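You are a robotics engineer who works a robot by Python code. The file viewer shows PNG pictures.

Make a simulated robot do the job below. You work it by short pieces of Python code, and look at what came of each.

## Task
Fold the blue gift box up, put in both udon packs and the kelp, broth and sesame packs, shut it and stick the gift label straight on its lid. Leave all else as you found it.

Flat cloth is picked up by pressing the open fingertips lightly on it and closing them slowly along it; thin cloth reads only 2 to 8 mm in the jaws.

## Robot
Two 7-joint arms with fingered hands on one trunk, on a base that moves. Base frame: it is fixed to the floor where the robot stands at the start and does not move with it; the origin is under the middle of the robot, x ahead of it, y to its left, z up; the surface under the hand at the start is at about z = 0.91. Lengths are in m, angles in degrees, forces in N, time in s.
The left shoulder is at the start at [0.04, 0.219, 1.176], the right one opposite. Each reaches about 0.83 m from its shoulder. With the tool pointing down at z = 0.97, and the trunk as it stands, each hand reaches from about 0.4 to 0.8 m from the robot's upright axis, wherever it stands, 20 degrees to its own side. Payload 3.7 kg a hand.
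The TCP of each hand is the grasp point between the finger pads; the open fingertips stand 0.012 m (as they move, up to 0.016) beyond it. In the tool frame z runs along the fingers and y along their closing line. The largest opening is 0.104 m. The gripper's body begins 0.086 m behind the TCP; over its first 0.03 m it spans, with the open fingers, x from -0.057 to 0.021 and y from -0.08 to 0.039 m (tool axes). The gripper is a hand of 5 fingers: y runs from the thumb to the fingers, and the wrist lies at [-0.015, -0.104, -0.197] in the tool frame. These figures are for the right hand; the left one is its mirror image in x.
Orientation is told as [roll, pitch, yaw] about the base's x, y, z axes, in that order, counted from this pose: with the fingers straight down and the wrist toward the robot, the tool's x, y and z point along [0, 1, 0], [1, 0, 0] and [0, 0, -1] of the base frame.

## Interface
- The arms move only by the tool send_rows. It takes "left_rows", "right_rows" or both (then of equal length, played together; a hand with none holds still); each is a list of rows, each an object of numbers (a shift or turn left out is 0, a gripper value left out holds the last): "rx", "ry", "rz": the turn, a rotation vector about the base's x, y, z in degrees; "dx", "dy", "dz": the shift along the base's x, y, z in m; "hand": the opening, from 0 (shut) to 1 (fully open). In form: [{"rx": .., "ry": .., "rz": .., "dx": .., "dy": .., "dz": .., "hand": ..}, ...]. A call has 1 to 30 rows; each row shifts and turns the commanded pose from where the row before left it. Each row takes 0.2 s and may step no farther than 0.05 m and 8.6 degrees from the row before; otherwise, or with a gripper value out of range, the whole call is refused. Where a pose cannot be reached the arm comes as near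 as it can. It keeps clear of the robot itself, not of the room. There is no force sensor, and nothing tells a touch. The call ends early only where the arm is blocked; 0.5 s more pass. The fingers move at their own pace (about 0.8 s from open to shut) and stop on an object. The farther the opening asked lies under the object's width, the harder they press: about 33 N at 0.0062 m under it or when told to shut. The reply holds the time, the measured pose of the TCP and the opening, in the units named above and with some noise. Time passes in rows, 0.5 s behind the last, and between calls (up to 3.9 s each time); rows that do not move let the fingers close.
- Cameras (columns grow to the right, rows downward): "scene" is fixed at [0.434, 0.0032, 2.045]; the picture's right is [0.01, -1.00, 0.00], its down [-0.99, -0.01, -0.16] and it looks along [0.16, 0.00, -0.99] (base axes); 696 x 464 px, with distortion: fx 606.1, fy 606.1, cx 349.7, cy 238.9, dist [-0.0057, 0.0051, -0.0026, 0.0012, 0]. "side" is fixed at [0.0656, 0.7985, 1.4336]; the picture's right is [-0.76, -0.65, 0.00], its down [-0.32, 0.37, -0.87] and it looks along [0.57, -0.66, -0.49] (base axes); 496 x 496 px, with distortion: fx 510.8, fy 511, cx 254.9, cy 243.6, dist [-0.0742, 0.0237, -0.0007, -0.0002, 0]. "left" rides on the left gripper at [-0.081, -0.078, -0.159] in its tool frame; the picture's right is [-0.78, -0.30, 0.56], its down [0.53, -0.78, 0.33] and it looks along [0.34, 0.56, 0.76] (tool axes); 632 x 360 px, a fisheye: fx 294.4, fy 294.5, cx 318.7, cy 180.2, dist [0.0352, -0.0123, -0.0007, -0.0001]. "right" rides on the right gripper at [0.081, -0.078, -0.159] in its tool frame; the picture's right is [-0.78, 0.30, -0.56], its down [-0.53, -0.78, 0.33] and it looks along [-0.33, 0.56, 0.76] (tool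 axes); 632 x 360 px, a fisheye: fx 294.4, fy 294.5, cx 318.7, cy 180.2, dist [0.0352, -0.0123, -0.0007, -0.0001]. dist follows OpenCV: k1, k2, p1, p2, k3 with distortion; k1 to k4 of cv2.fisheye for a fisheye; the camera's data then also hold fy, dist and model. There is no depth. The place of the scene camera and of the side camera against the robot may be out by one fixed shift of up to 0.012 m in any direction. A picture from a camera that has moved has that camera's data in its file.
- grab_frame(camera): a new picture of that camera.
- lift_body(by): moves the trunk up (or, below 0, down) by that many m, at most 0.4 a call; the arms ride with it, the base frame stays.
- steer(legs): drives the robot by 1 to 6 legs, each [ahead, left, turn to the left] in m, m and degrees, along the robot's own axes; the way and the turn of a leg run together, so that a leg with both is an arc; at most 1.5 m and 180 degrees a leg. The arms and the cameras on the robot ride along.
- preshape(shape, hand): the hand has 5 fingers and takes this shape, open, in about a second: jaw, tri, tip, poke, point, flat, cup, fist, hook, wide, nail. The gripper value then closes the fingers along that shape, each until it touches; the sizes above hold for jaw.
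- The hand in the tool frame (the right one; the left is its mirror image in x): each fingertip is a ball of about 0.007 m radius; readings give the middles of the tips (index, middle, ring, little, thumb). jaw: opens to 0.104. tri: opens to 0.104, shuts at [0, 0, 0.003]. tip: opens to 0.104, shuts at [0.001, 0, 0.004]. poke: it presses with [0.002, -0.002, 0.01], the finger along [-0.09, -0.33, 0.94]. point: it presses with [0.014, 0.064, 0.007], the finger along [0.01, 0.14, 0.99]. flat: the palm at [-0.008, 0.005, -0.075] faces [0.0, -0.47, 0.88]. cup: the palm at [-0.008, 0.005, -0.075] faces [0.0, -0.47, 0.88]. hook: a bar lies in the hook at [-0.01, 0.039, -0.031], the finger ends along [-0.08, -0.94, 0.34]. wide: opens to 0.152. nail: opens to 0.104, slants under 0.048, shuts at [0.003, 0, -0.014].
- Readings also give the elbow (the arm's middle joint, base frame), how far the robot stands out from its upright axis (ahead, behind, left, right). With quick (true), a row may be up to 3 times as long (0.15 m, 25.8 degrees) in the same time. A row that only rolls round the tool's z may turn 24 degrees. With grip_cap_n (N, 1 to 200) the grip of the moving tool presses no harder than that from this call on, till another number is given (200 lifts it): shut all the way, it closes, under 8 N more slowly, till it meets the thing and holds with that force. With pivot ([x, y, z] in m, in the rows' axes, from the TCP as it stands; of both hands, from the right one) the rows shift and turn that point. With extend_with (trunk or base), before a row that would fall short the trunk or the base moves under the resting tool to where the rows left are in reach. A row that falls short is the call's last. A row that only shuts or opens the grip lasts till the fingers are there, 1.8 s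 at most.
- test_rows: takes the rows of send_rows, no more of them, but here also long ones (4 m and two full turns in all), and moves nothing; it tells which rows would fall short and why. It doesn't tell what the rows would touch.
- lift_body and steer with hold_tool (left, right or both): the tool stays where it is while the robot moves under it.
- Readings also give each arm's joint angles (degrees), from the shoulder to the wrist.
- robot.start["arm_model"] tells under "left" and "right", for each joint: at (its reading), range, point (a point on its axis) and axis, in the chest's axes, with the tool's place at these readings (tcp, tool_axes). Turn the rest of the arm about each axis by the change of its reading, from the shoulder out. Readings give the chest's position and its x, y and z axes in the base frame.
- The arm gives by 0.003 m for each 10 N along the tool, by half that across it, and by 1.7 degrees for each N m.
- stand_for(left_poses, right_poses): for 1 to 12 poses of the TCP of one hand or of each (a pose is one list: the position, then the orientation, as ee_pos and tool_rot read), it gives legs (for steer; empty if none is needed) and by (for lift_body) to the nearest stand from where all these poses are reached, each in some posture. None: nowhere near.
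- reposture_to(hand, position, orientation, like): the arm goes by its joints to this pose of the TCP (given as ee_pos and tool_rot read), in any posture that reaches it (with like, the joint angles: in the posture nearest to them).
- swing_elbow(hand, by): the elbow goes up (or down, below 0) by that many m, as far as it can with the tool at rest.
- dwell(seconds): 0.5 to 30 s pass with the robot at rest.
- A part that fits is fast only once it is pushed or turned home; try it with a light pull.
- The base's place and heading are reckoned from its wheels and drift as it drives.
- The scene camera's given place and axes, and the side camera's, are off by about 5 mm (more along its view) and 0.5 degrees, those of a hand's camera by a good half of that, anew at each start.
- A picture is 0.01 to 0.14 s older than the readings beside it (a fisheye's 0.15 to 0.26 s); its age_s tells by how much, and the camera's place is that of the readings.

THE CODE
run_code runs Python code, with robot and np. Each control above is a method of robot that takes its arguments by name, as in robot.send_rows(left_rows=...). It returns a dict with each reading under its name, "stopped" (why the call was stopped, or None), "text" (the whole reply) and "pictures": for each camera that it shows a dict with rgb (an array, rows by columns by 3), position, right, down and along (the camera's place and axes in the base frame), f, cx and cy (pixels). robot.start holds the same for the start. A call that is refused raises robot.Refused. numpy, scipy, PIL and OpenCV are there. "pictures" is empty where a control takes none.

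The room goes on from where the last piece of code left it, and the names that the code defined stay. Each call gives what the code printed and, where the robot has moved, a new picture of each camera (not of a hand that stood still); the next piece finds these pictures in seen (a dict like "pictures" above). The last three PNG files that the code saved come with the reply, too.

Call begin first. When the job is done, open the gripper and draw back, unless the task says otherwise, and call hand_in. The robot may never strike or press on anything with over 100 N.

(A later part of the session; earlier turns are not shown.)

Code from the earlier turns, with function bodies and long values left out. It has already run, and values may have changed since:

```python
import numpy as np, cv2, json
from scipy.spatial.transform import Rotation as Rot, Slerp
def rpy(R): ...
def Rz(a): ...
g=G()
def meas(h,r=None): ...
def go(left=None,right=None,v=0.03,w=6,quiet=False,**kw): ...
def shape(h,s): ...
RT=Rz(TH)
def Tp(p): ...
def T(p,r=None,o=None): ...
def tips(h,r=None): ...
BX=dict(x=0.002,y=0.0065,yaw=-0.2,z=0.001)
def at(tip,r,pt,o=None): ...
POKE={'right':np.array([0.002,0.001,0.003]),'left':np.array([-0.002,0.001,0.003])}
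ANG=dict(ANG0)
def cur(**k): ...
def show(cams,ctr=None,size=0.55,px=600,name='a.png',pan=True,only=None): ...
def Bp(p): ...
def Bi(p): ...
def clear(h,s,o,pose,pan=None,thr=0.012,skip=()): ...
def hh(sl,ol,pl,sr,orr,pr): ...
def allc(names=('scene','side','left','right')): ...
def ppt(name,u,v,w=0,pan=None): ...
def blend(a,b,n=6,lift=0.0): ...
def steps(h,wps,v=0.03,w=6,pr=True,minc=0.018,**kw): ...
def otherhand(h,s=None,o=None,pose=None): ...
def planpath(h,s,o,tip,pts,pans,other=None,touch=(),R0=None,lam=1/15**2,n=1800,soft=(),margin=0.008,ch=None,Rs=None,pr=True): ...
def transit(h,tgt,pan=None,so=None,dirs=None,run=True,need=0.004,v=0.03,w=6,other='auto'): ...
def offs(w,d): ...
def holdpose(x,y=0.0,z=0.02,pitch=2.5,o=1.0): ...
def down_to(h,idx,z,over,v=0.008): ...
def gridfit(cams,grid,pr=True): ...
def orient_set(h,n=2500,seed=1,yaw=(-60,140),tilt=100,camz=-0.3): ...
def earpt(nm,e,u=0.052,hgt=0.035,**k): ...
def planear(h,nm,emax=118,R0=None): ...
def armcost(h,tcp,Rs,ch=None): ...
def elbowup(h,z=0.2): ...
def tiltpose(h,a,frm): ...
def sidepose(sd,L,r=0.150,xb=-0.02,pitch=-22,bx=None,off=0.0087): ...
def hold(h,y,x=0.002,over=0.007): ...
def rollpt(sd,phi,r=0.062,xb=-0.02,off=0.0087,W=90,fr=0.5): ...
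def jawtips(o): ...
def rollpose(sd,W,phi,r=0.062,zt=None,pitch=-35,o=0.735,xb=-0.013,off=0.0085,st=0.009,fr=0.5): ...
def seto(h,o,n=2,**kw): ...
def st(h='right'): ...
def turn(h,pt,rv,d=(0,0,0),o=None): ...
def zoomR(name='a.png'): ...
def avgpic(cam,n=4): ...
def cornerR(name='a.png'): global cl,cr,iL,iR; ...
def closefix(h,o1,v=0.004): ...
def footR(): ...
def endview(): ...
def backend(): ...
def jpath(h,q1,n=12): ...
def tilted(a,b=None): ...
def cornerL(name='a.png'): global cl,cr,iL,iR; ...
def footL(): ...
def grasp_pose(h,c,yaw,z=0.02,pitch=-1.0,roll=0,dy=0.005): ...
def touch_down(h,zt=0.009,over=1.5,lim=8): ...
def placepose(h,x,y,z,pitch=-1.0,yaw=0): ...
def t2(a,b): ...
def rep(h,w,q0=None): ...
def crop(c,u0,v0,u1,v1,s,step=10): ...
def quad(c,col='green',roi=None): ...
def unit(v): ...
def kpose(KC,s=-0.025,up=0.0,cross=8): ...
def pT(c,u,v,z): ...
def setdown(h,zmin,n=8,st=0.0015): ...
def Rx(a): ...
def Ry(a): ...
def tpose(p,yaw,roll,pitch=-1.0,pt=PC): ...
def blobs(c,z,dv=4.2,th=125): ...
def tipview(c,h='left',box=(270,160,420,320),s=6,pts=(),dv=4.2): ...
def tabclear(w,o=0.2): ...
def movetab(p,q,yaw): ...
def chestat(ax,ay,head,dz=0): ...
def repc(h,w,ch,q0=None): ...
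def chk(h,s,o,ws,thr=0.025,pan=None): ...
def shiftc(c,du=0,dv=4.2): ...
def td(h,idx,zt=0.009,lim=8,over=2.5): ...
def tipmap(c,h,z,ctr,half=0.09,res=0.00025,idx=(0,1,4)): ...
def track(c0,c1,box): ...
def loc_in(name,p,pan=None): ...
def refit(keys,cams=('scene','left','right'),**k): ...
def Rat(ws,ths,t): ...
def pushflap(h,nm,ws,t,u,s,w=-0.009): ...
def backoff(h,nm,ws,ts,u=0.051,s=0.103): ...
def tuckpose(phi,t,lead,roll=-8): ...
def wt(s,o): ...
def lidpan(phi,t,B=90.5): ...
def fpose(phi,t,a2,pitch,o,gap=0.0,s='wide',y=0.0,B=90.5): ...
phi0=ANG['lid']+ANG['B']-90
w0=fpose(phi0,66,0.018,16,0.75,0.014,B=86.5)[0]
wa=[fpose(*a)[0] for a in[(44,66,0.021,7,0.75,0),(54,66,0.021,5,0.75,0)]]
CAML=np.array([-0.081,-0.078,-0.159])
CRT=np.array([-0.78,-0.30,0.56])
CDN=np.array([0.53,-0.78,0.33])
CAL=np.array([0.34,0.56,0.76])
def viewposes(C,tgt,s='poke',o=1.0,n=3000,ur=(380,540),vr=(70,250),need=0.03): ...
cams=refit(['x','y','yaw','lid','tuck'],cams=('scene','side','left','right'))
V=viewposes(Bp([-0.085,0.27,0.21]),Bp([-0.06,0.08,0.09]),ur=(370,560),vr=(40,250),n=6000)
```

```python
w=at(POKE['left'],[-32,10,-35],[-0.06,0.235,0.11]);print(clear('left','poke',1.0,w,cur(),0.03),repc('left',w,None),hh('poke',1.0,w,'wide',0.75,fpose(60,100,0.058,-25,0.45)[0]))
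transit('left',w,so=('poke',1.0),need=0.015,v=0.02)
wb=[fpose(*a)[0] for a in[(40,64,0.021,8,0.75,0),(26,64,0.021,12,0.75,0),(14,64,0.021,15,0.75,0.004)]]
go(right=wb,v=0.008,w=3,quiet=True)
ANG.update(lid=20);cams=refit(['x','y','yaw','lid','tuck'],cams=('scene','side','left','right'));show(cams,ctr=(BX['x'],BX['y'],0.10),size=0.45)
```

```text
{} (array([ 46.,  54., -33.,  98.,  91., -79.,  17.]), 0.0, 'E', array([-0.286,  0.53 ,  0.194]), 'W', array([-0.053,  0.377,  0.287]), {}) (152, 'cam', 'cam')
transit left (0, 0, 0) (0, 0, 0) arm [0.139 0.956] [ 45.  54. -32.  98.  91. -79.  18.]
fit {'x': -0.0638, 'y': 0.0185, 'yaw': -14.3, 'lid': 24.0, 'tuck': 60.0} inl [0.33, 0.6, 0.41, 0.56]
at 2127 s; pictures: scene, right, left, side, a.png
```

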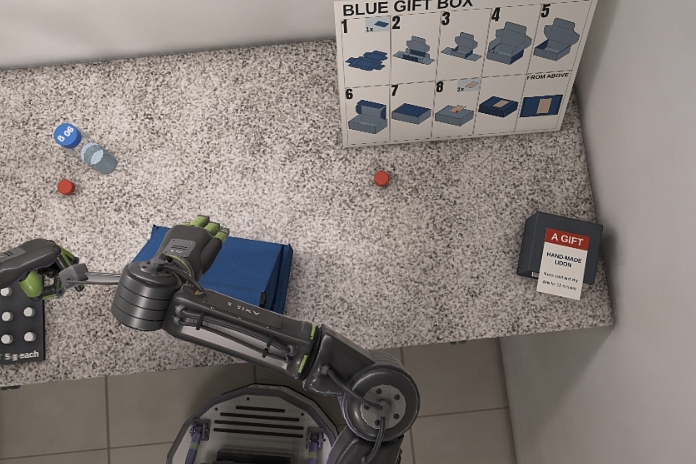

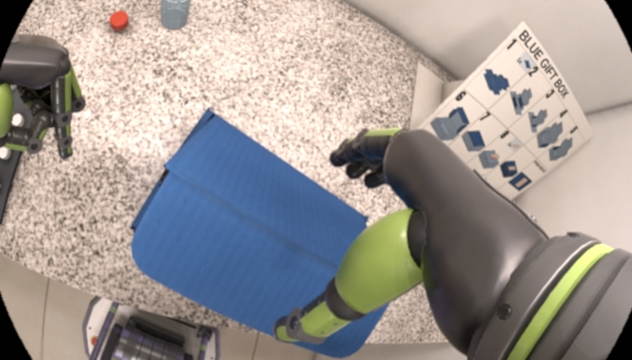

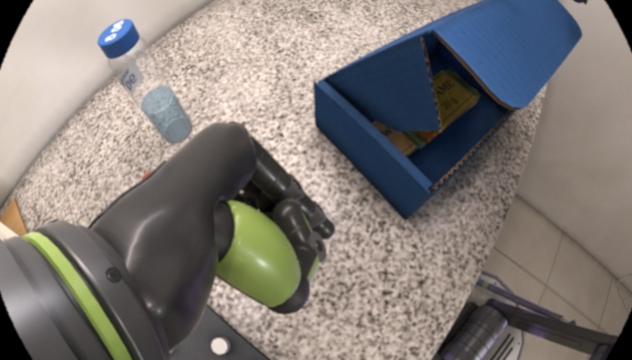

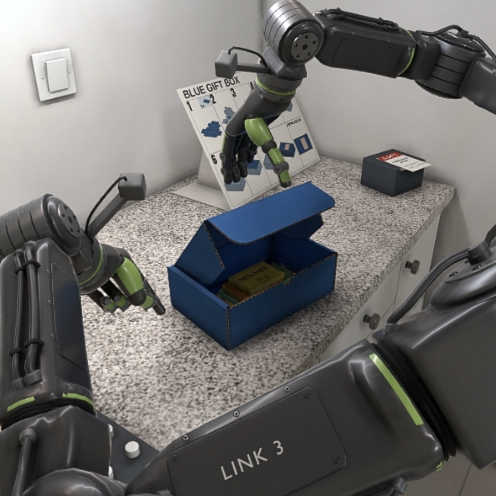

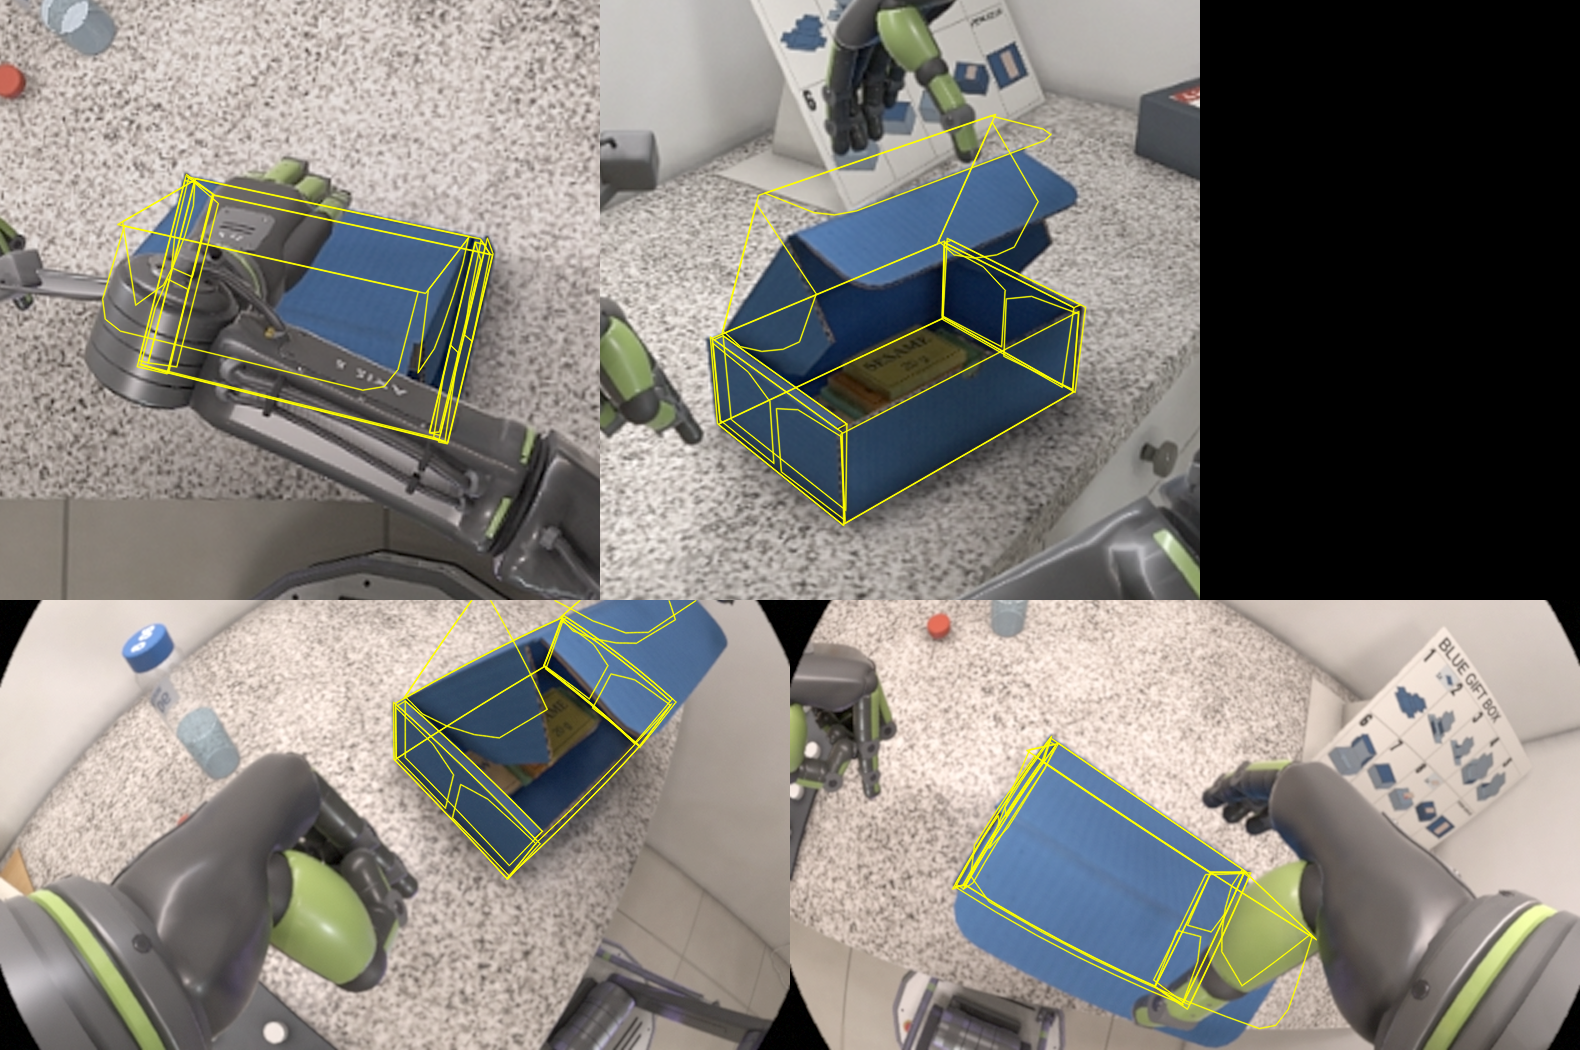

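```python
ANG.update(lid=42,tuck=63);cams=refit(['x','y','yaw','lid','tuck','DL','DR'],cams=('scene','side','left','right'))
from scipy.optimize import brentq
def sqpose(phi,t,a2=0.056,a1=0.05,g2=0.0,g1=0.0,s='wide'):
    pan=lidpan(phi,t);Pf=ppt('lid',0.149-a2,0,-0.009-g2,pan);Pt=ppt('tuck',a1,0,-0.0095-g1,pan)
    D=np.linalg.norm(Pf-Pt);o=brentq(lambda o:np.linalg.norm(np.subtract(*wt(s,o)))-D,0.05,1.0)
    f,th=wt(s,o);d=Rz(-BX['yaw'])@(Pf-Pt);pitch=-np.degrees(np.arctan2(d[2],d[0]))-np.degrees(np.arctan2((f-th)[2],(f-th)[1]))
    w=tpose(Pf,BX['yaw'],0,pitch=pitch,pt=f);chk_=np.linalg.norm(Tp(w[0]+w[1]@th)-Pt)
    return (w[0],w[1],o),pan,pitch,chk_
q=None
for a in[(ANG['lid'],63,0.056,0.05,0.006,0.008),(46,63),(46,75),(46,90),(46,106),(55,106),(62,106),(67,106)]:
    w,pan,pi,ck=sqpose(*a);r=repc('right',w,None,q);q=r[0];print(a,round(w[2],3),round(pi),round(ck,4),r[0],r[1],clear('right','wide',w[2],w,pan,0.008),Bi(ppt('tuck',0.0715,0,-0.0015,pan)).round(4))
w0=sqpose(ANG['lid'],63,0.056,0.05,0.006,0.008)[0]
seto('right',w0[2],n=2)
transit('right',w0,so=('wide',w0[2]),need=0.004,v=0.012)
print([loc_in('lid',t).round(4) for t in tips('right')[:2]],loc_in('tuck',tips('right')[4]).round(4))
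cams=allc(('scene','side','left','right'));show(cams,ctr=(BX['x'],BX['y'],0.10),size=0.45)
```

```text
fit {'x': -0.0639, 'y': 0.0182, 'yaw': -14.3, 'lid': 37.8, 'tuck': 63.7, 'DL': 96.5, 'DR': 93.4} inl [0.33, 0.94, 0.65, 0.95]
(37.80293134177498, 63, 0.056, 0.05, 0.006, 0.008) 0.611 23 0.0 [ 97.  14. -82.  85.  82. -96.  74.] 0.0 {'lid': 'mid3:7 idx3:7'} [-0.0855 -0.      0.1854]
(46, 63) 0.562 14 0.0 [ 96.  17. -86.  98.  73. -93.  84.] 0.0001 {'lid': 'mid3:1 idx3:1 ring3:4', 'tuck': 'th3:1'} [-0.099   0.      0.1612]
(46, 75) 0.531 8 0.0 [ 96.  17. -88. 102.  68. -92.  88.] 0.0 {'lid': 'mid3:1 idx3:1 ring3:4', 'tuck': 'th3:1'} [-0.0929 -0.      0.1476]
(46, 90) 0.483 1 0.0 [ 97.  17. -90. 107.  61. -92.  94.] 0.0 {'lid': 'mid3:1 idx3:1 ring3:4', 'tuck': 'th3:1'} [-0.0816  0.      0.1327]
(46, 106) 0.421 -6 0.0 [ 97.  17. -94. 111.  53. -93.  99.] 0.0 {'lid': 'idx3:1 mid3:1 ring3:3', 'tuck': 'th3:1'} [-0.0658 -0.      0.1207]
(55, 106) 0.421 -15 0.0 [  96.   15. -100.  118.   41.  -96.  108.] 0.0002 {'lid': 'idx3:1 mid3:1 ring3:3', 'tuck': 'th3:1'} [-0.0704 -0.      0.0979]
(62, 106) 0.421 -22 0.0 [  95.   13. -105.  121.   32. -101.  114.] 0.0 {'lid': 'idx3:1 mid3:1 ring3:3', 'tuck': 'th3:1'} [-0.0716  0.      0.0799]
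(67, 106) 0.421 -27 0.0 [  93.   11. -109.  122.   26. -104.  118.] 0.0 {'F': 'th3:4', 'lid': 'idx3:1 mid3:1 ring3:3', 'tuck': 'th3:1'} [-0.071 -0.     0.067]
transit right (0, 0, 0) (0, 0, 0) arm [0.291 0.414] [ 96.  14. -82.  85.  82. -97.  75.]
[array([ 0.0958,  0.0061, -0.0105]), array([ 0.0931, -0.0101, -0.0136])] [ 0.0499  0.0013 -0.0175]
at 2131 s; pictures: scene, right, side, a.png
```

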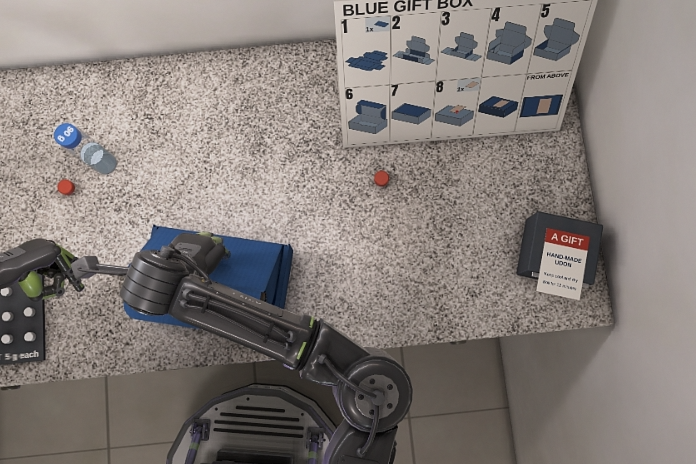

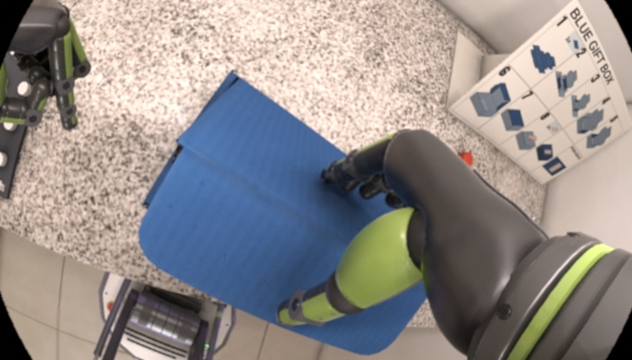

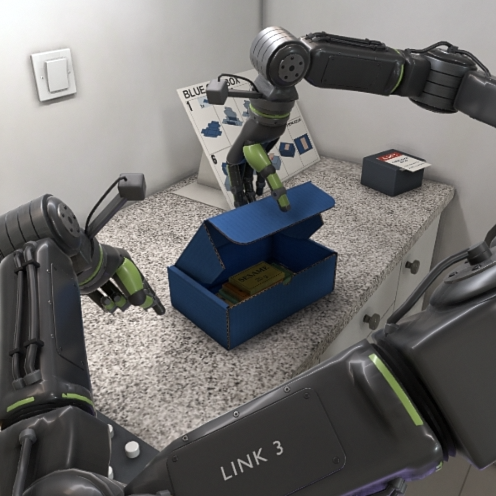

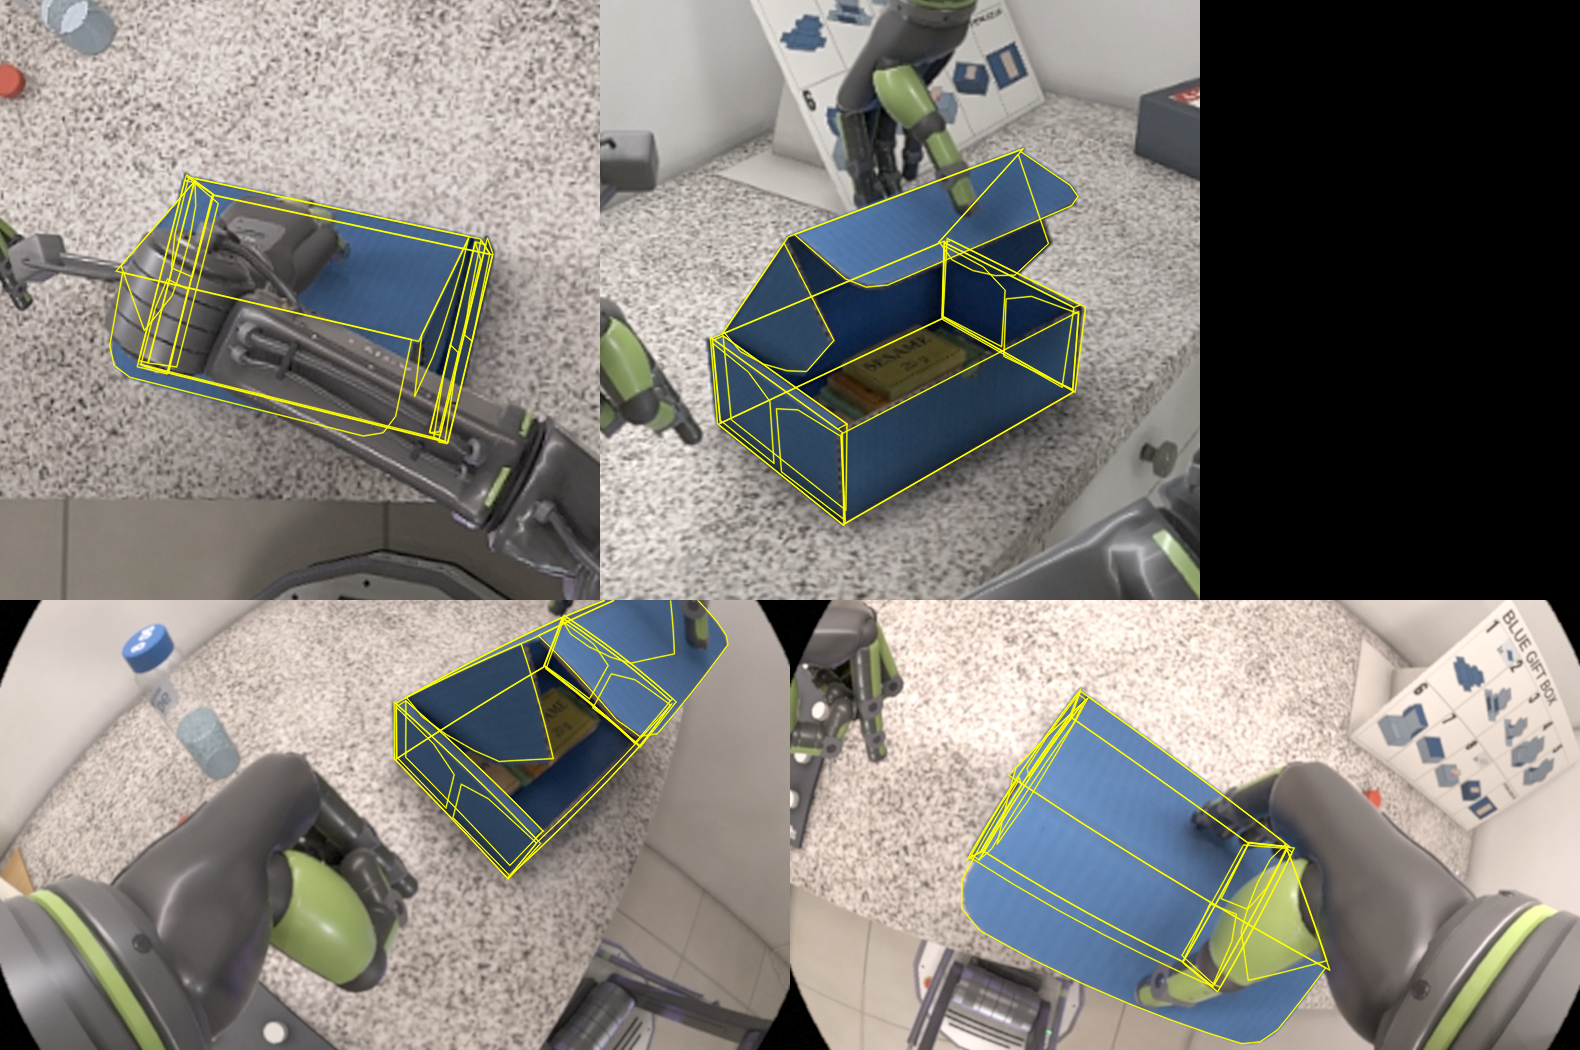

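```python
def sqstep(phi,t,keys=('x','y','yaw','lid','tuck'),**k):
    w=sqpose(phi,t,**k)[0]
    go(right=(w[0],w[1],None),v=0.006,w=4,quiet=True,grip_cap_n=14) if False else None
    p,R=g.cmd['right'];wm=blend((p,R,None),(w[0],w[1],None),2)[0]
    go(right=[(wm[0],wm[1],None)],v=0.01,w=5,quiet=True,grip_cap_n=14)
    seto('right',w[2],n=1)
    go(right=[(w[0],w[1],None)],v=0.01,w=5,quiet=True)
    ANG.update(lid=phi,tuck=t-2);cams=refit(list(keys),cams=('scene','side','left','right'))
    print('   w',g.last['right_gripper_width'],round(w[2]*0.152,4),[loc_in('lid',x).round(4) for x in tips('right')[:2]],loc_in('tuck',tips('right')[4]).round(4),'tip',Bi(ppt('tuck',0.0715,0,-0.0015)).round(4));return cams
BX0=dict(BX)
for phi,t in[(44,64),(46,75),(46,86)]:
    BX.update(BX0);cams=sqstep(phi,t)
    if ANG['lid']>56: break
show(cams,ctr=(BX['x'],BX['y'],0.10),size=0.45)
```

```text
fit {'x': -0.0634, 'y': 0.0178, 'yaw': -14.2, 'lid': 45.2, 'tuck': 66.3} inl [0.48, 0.92, 0.6, 0.83]
   w 0.0846 0.0851 [array([ 0.0953,  0.0033, -0.0084]), array([ 0.0952, -0.0127, -0.0107])] [ 0.0408 -0.0009 -0.009 ] tip [-0.0971  0.      0.1584]
fit {'x': -0.0644, 'y': 0.0182, 'yaw': -14.2, 'lid': 47.7, 'tuck': 69.1} inl [0.52, 0.92, 0.63, 0.87]
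   w 0.0778 0.0808 [array([ 0.0933,  0.006 , -0.0107]), array([ 0.0935, -0.0123, -0.0116])] [ 0.0439 -0.0006 -0.0061] tip [-0.099  -0.      0.1475]
fit {'x': -0.0645, 'y': 0.0187, 'yaw': -14.1, 'lid': 47.9, 'tuck': 78.0} inl [0.51, 0.93, 0.61, 0.92]
   w 0.0754 0.0755 [array([ 0.0918,  0.005 , -0.0136]), array([ 0.0915, -0.013 , -0.0133])] [ 0.0458 -0.0015 -0.0071] tip [-0.0935 -0.      0.1372]
at 2140 s; pictures: scene, right, side, a.png
```

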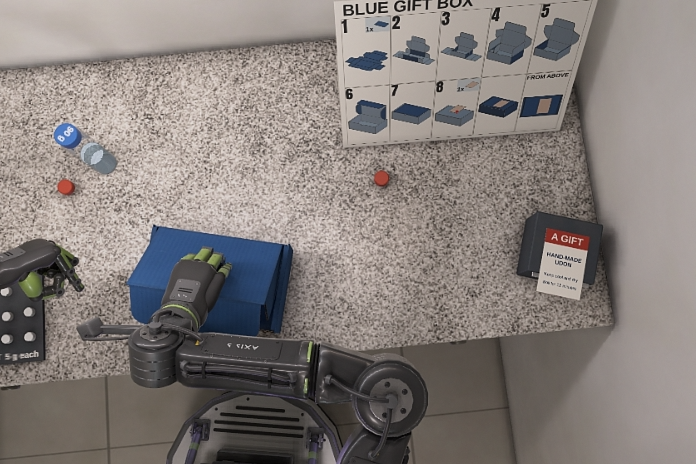

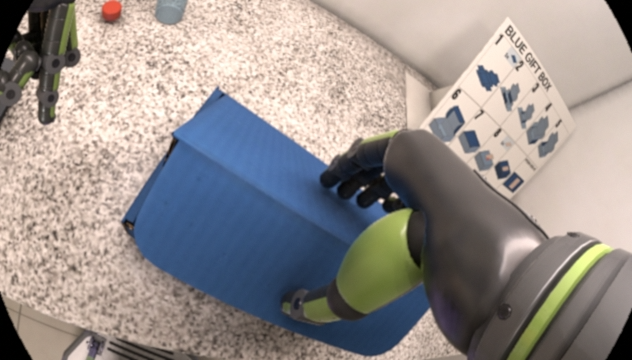

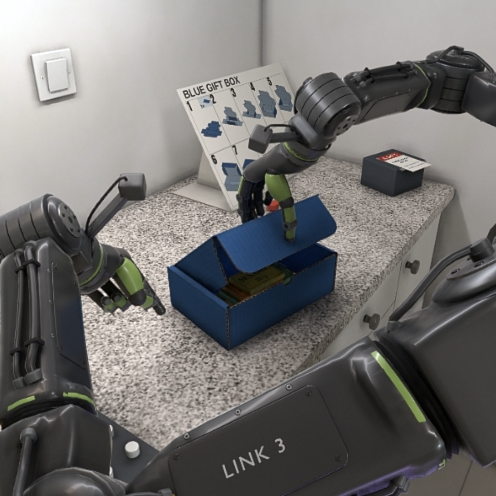

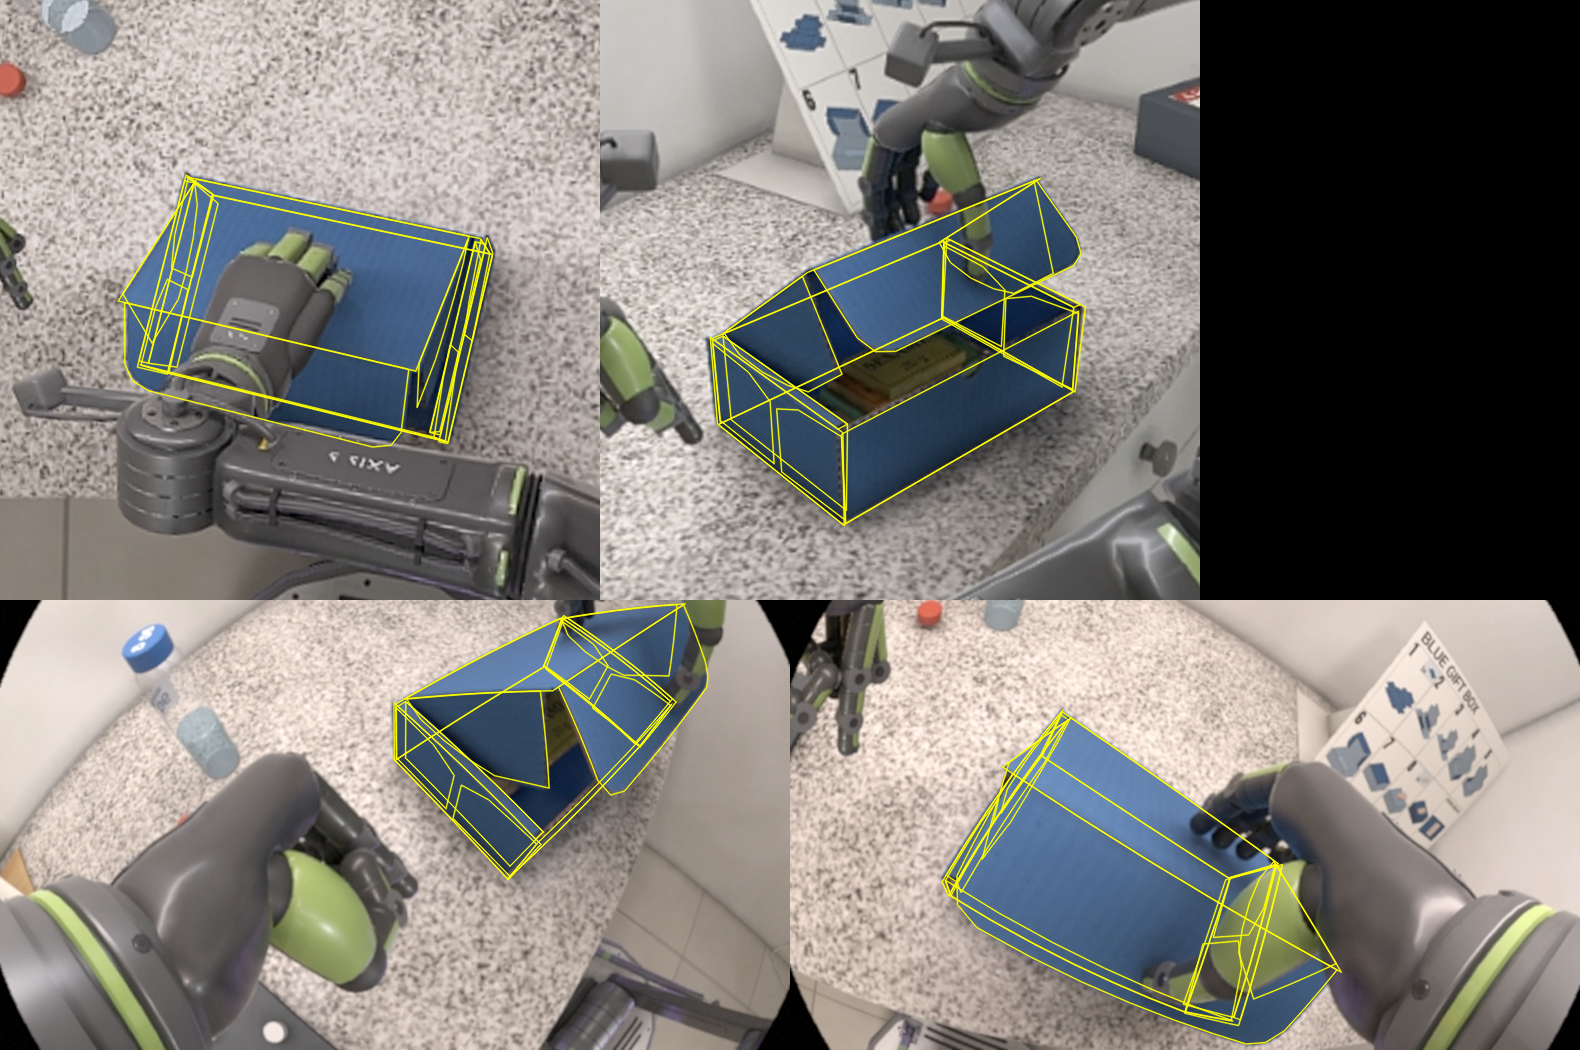

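```python
for phi,t in[(48,94),(48,104)]:
    BX.update(BX0);cams=sqstep(phi,t,a1=0.047)
    if ANG['lid']>56: break
show(cams,ctr=(BX['x'],BX['y'],0.10),size=0.45)
```

```text
fit {'x': -0.0636, 'y': 0.0186, 'yaw': -14.2, 'lid': 49.1, 'tuck': 87.3} inl [0.52, 0.92, 0.69, 0.71]
   w 0.0732 0.0693 [array([ 0.0923,  0.0047, -0.0126]), array([ 0.0917, -0.0132, -0.0128])] [ 0.0461 -0.0018 -0.0068] tip [-0.0871  0.      0.125 ]
fit {'x': -0.0563, 'y': 0.0174, 'yaw': -13.9, 'lid': 50.6, 'tuck': 91.8} inl [0.55, 0.96, 0.71, 0.83]
   w 0.0615 0.0636 [array([ 0.0992,  0.0057, -0.0105]), array([ 0.0996, -0.0126, -0.0118])] [ 0.0425 -0.0001 -0.0079] tip [-0.084  -0.      0.1169]
at 2145 s; pictures: scene, right, side, a.png
```

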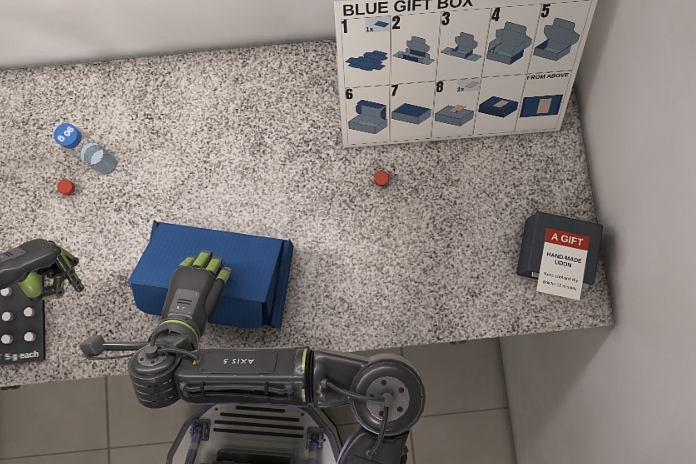

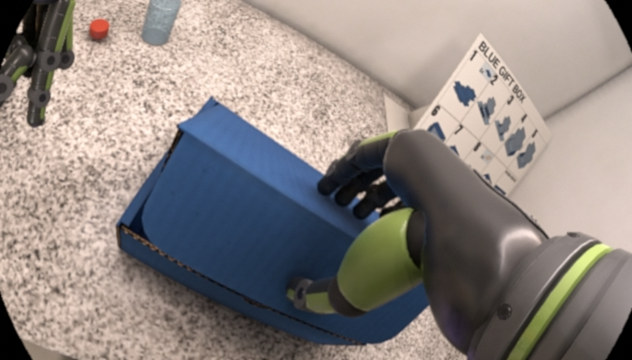

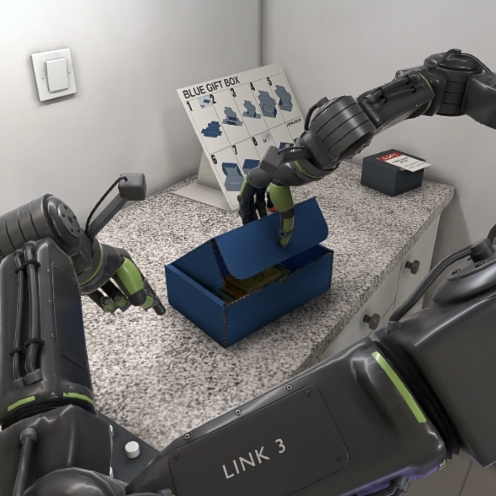

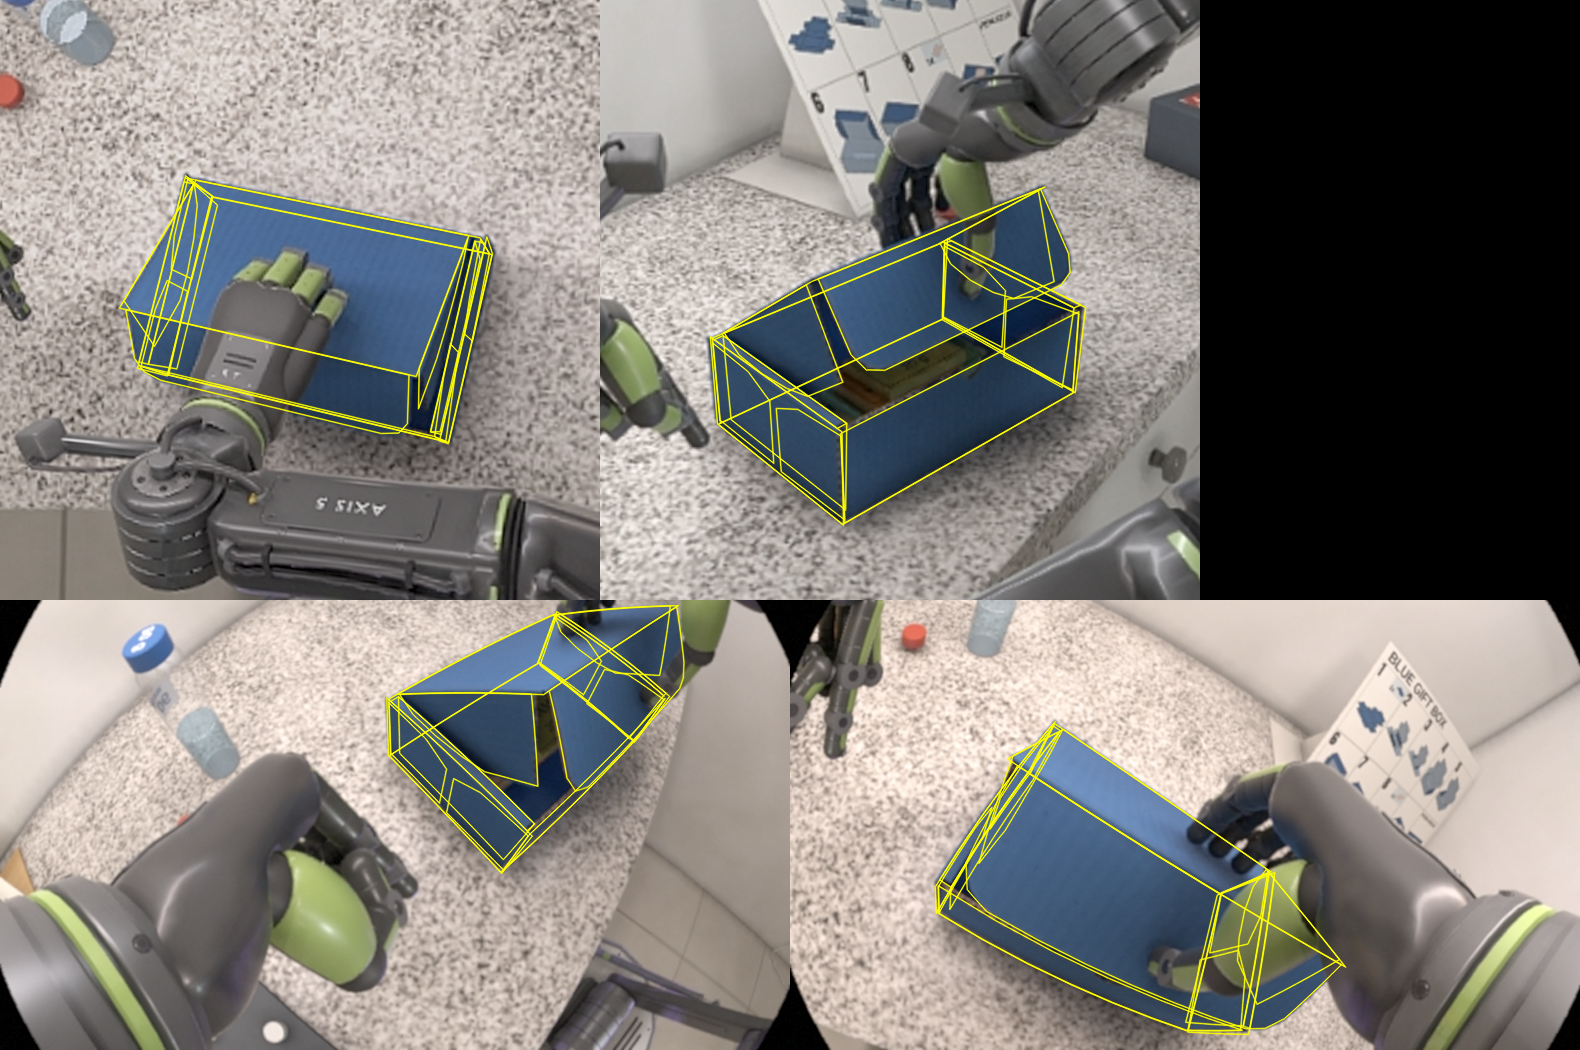

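```python
BX0=dict(BX)
for phi,t in[(52,100),(53,108)]:
    BX.update(BX0);cams=sqstep(phi,t,a1=0.0425,a2=0.0495,g1=-0.0018,g2=0.001)
    if ANG['lid']>58 or ANG['tuck']>104: break
show(cams,ctr=(BX['x'],BX['y'],0.10),size=0.45)
```

```text
fit {'x': -0.0519, 'y': 0.0162, 'yaw': -14.5, 'lid': 52.7, 'tuck': 90.7} inl [0.55, 0.97, 0.68, 0.87]
   w 0.0602 0.058 [array([ 0.1048,  0.0056, -0.0091]), array([ 0.1029, -0.0113, -0.0103])] [ 0.0427 -0.0005 -0.0071] tip [-0.0863 -0.      0.1118]
fit {'x': -0.0484, 'y': 0.0158, 'yaw': -14.4, 'lid': 55.3, 'tuck': 94.2} inl [0.57, 0.97, 0.62, 0.81]
   w 0.0519 0.0537 [array([ 0.1085,  0.0049, -0.012 ]), array([ 0.1077, -0.0128, -0.011 ])] [ 0.0389 -0.0015 -0.0073] tip [-0.084  -0.      0.1022]
at 2150 s; pictures: scene, right, side, a.png
```

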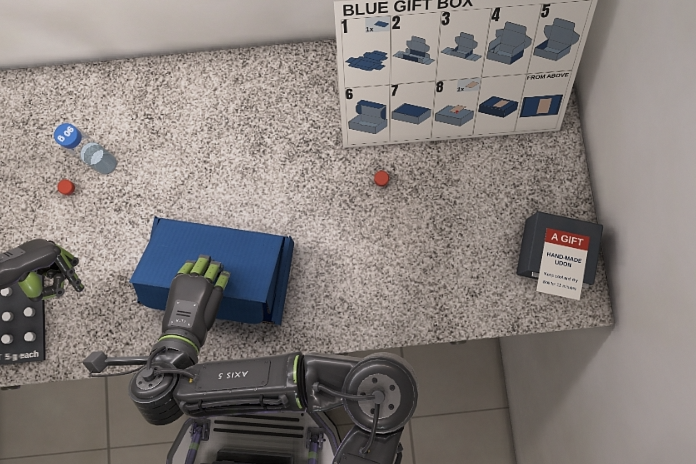

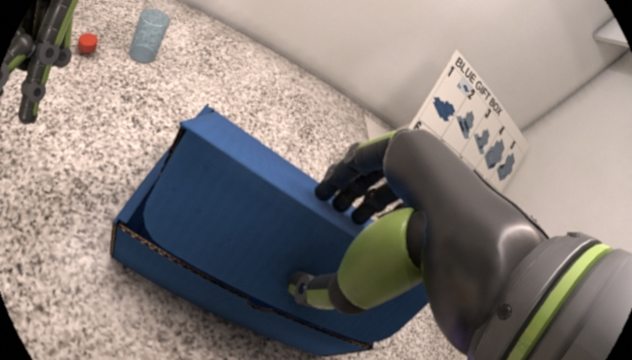

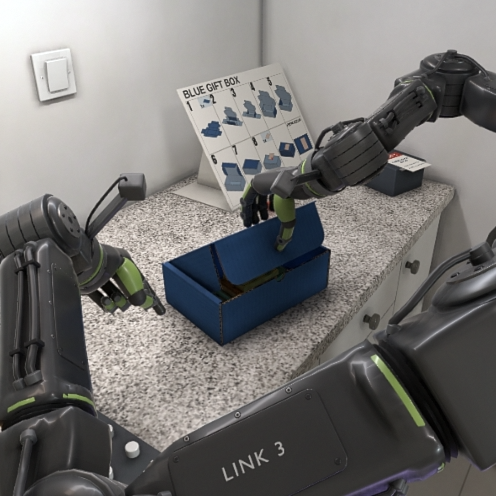

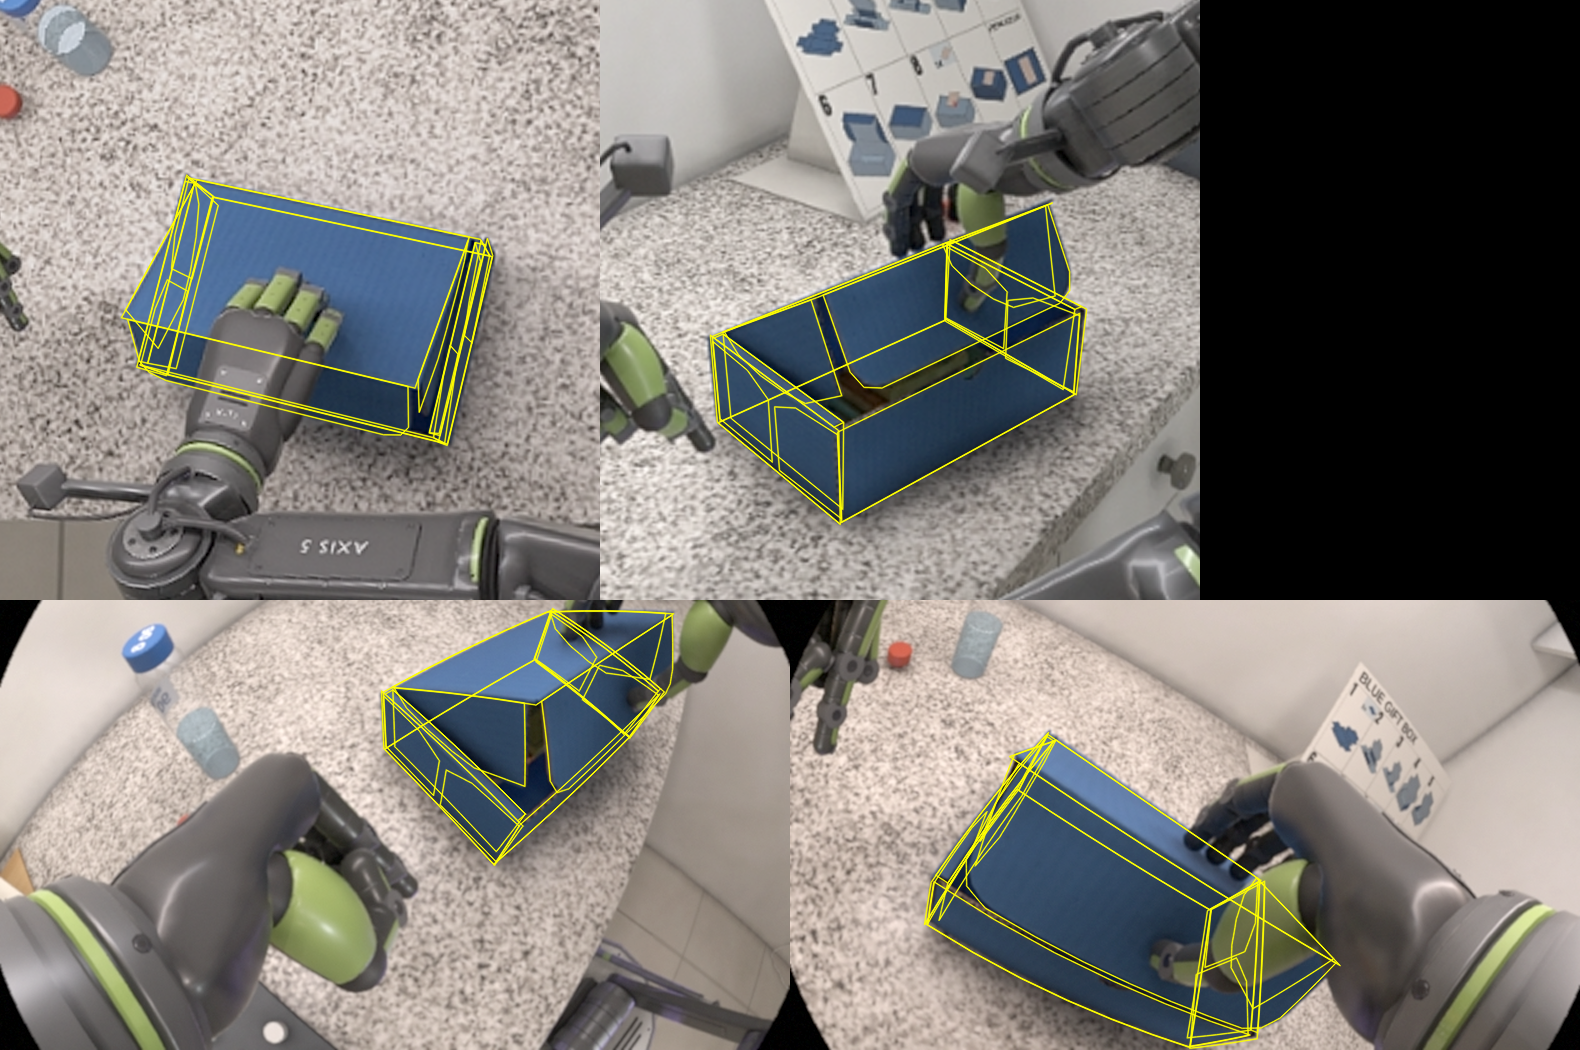

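```python
wend=sqpose(68,106,a1=0.039,a2=0.041)[0]
o1=otherhand('right','wide',0.34,meas('right'));o2=otherhand('right','wide',0.34,wend)
oth=(np.vstack([o1[0],o2[0]]),np.r_[o1[1],o2[1]])
pB=[Bp([0.077+0.009+d,0.005,0.062]) for d in(0.012,0.001)]
wB=planpath('left','poke',1.0,POKE['left'],pB,[cur()]*2,oth,touch=('B',),R0=RT.T@g.cmd['left'][1])
print([repc('left',w,None) for w in wB],hh('poke',1.0,wB[1],'wide',0.34,meas('right')),clear('left','poke',1.0,wB[1],cur(),0.03))
```

```text
[-15.  26.  -9.] c0.0 {}
[-16.  25. -10.] c0.0 {'B': 'idx3:2'}
[(array([ 74.,   3., -58.,  44.,  60., -82.,  43.]), 0.0001, 'E', array([-0.175,  0.257,  0.242]), 'W', array([0.047, 0.067, 0.278]), {}), (array([ 73.,   5., -58.,  51.,  59., -83.,  46.]), 0.0, 'E', array([-0.175,  0.271,  0.233]), 'W', array([0.035, 0.07 , 0.277]), {})] (61, 'wr', 'idx1') {'B': 'idx3:2 th2:11 th3:11', 'lid': 'th2:8 th3:8 idx3:12'}
at 2150 s; pictures: none, as the robot has not moved
```

```python
wB=[(w[0]+RT@[0,0,0.005],w[1],None) for w in wB]
steps('left',[at(POKE['left'],[-25,18,-22],[0.02,0.17,0.15])],v=0.02)
transit('left',wB[0],so=('poke',1.0),need=0.007,v=0.015)
cams=refit(['x','y','yaw','lid','tuck'],cams=('scene','side','left','right'))
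print(Bi(tips('left')[0]).round(4),g.last['left_fingertips'][0])
show(cams,ctr=(BX['x'],BX['y'],0.10),size=0.45)
```

```text
[ 67.  36. -44.  80.  76. -90.  33.] [-0.21  0.44  0.23] (np.float64(0.161), np.float64(0.937)) [ 1.3 -1.2  0.5] [ 0.2  0.  -0. ]
transit left (0, 0, 0) (0, 0, 0.04) arm [0.176 0.728] [ 75.   5. -59.  48.  61. -83.  44.]
fit {'x': -0.0479, 'y': 0.0155, 'yaw': -14.3, 'lid': 56.7, 'tuck': 95.5} inl [0.5, 1.0, 0.86, 0.81]
[0.0976 0.0051 0.0669] [-0.0023, 0.0014, 0.0028]
at 2159 s; pictures: scene, left, side, a.png
```

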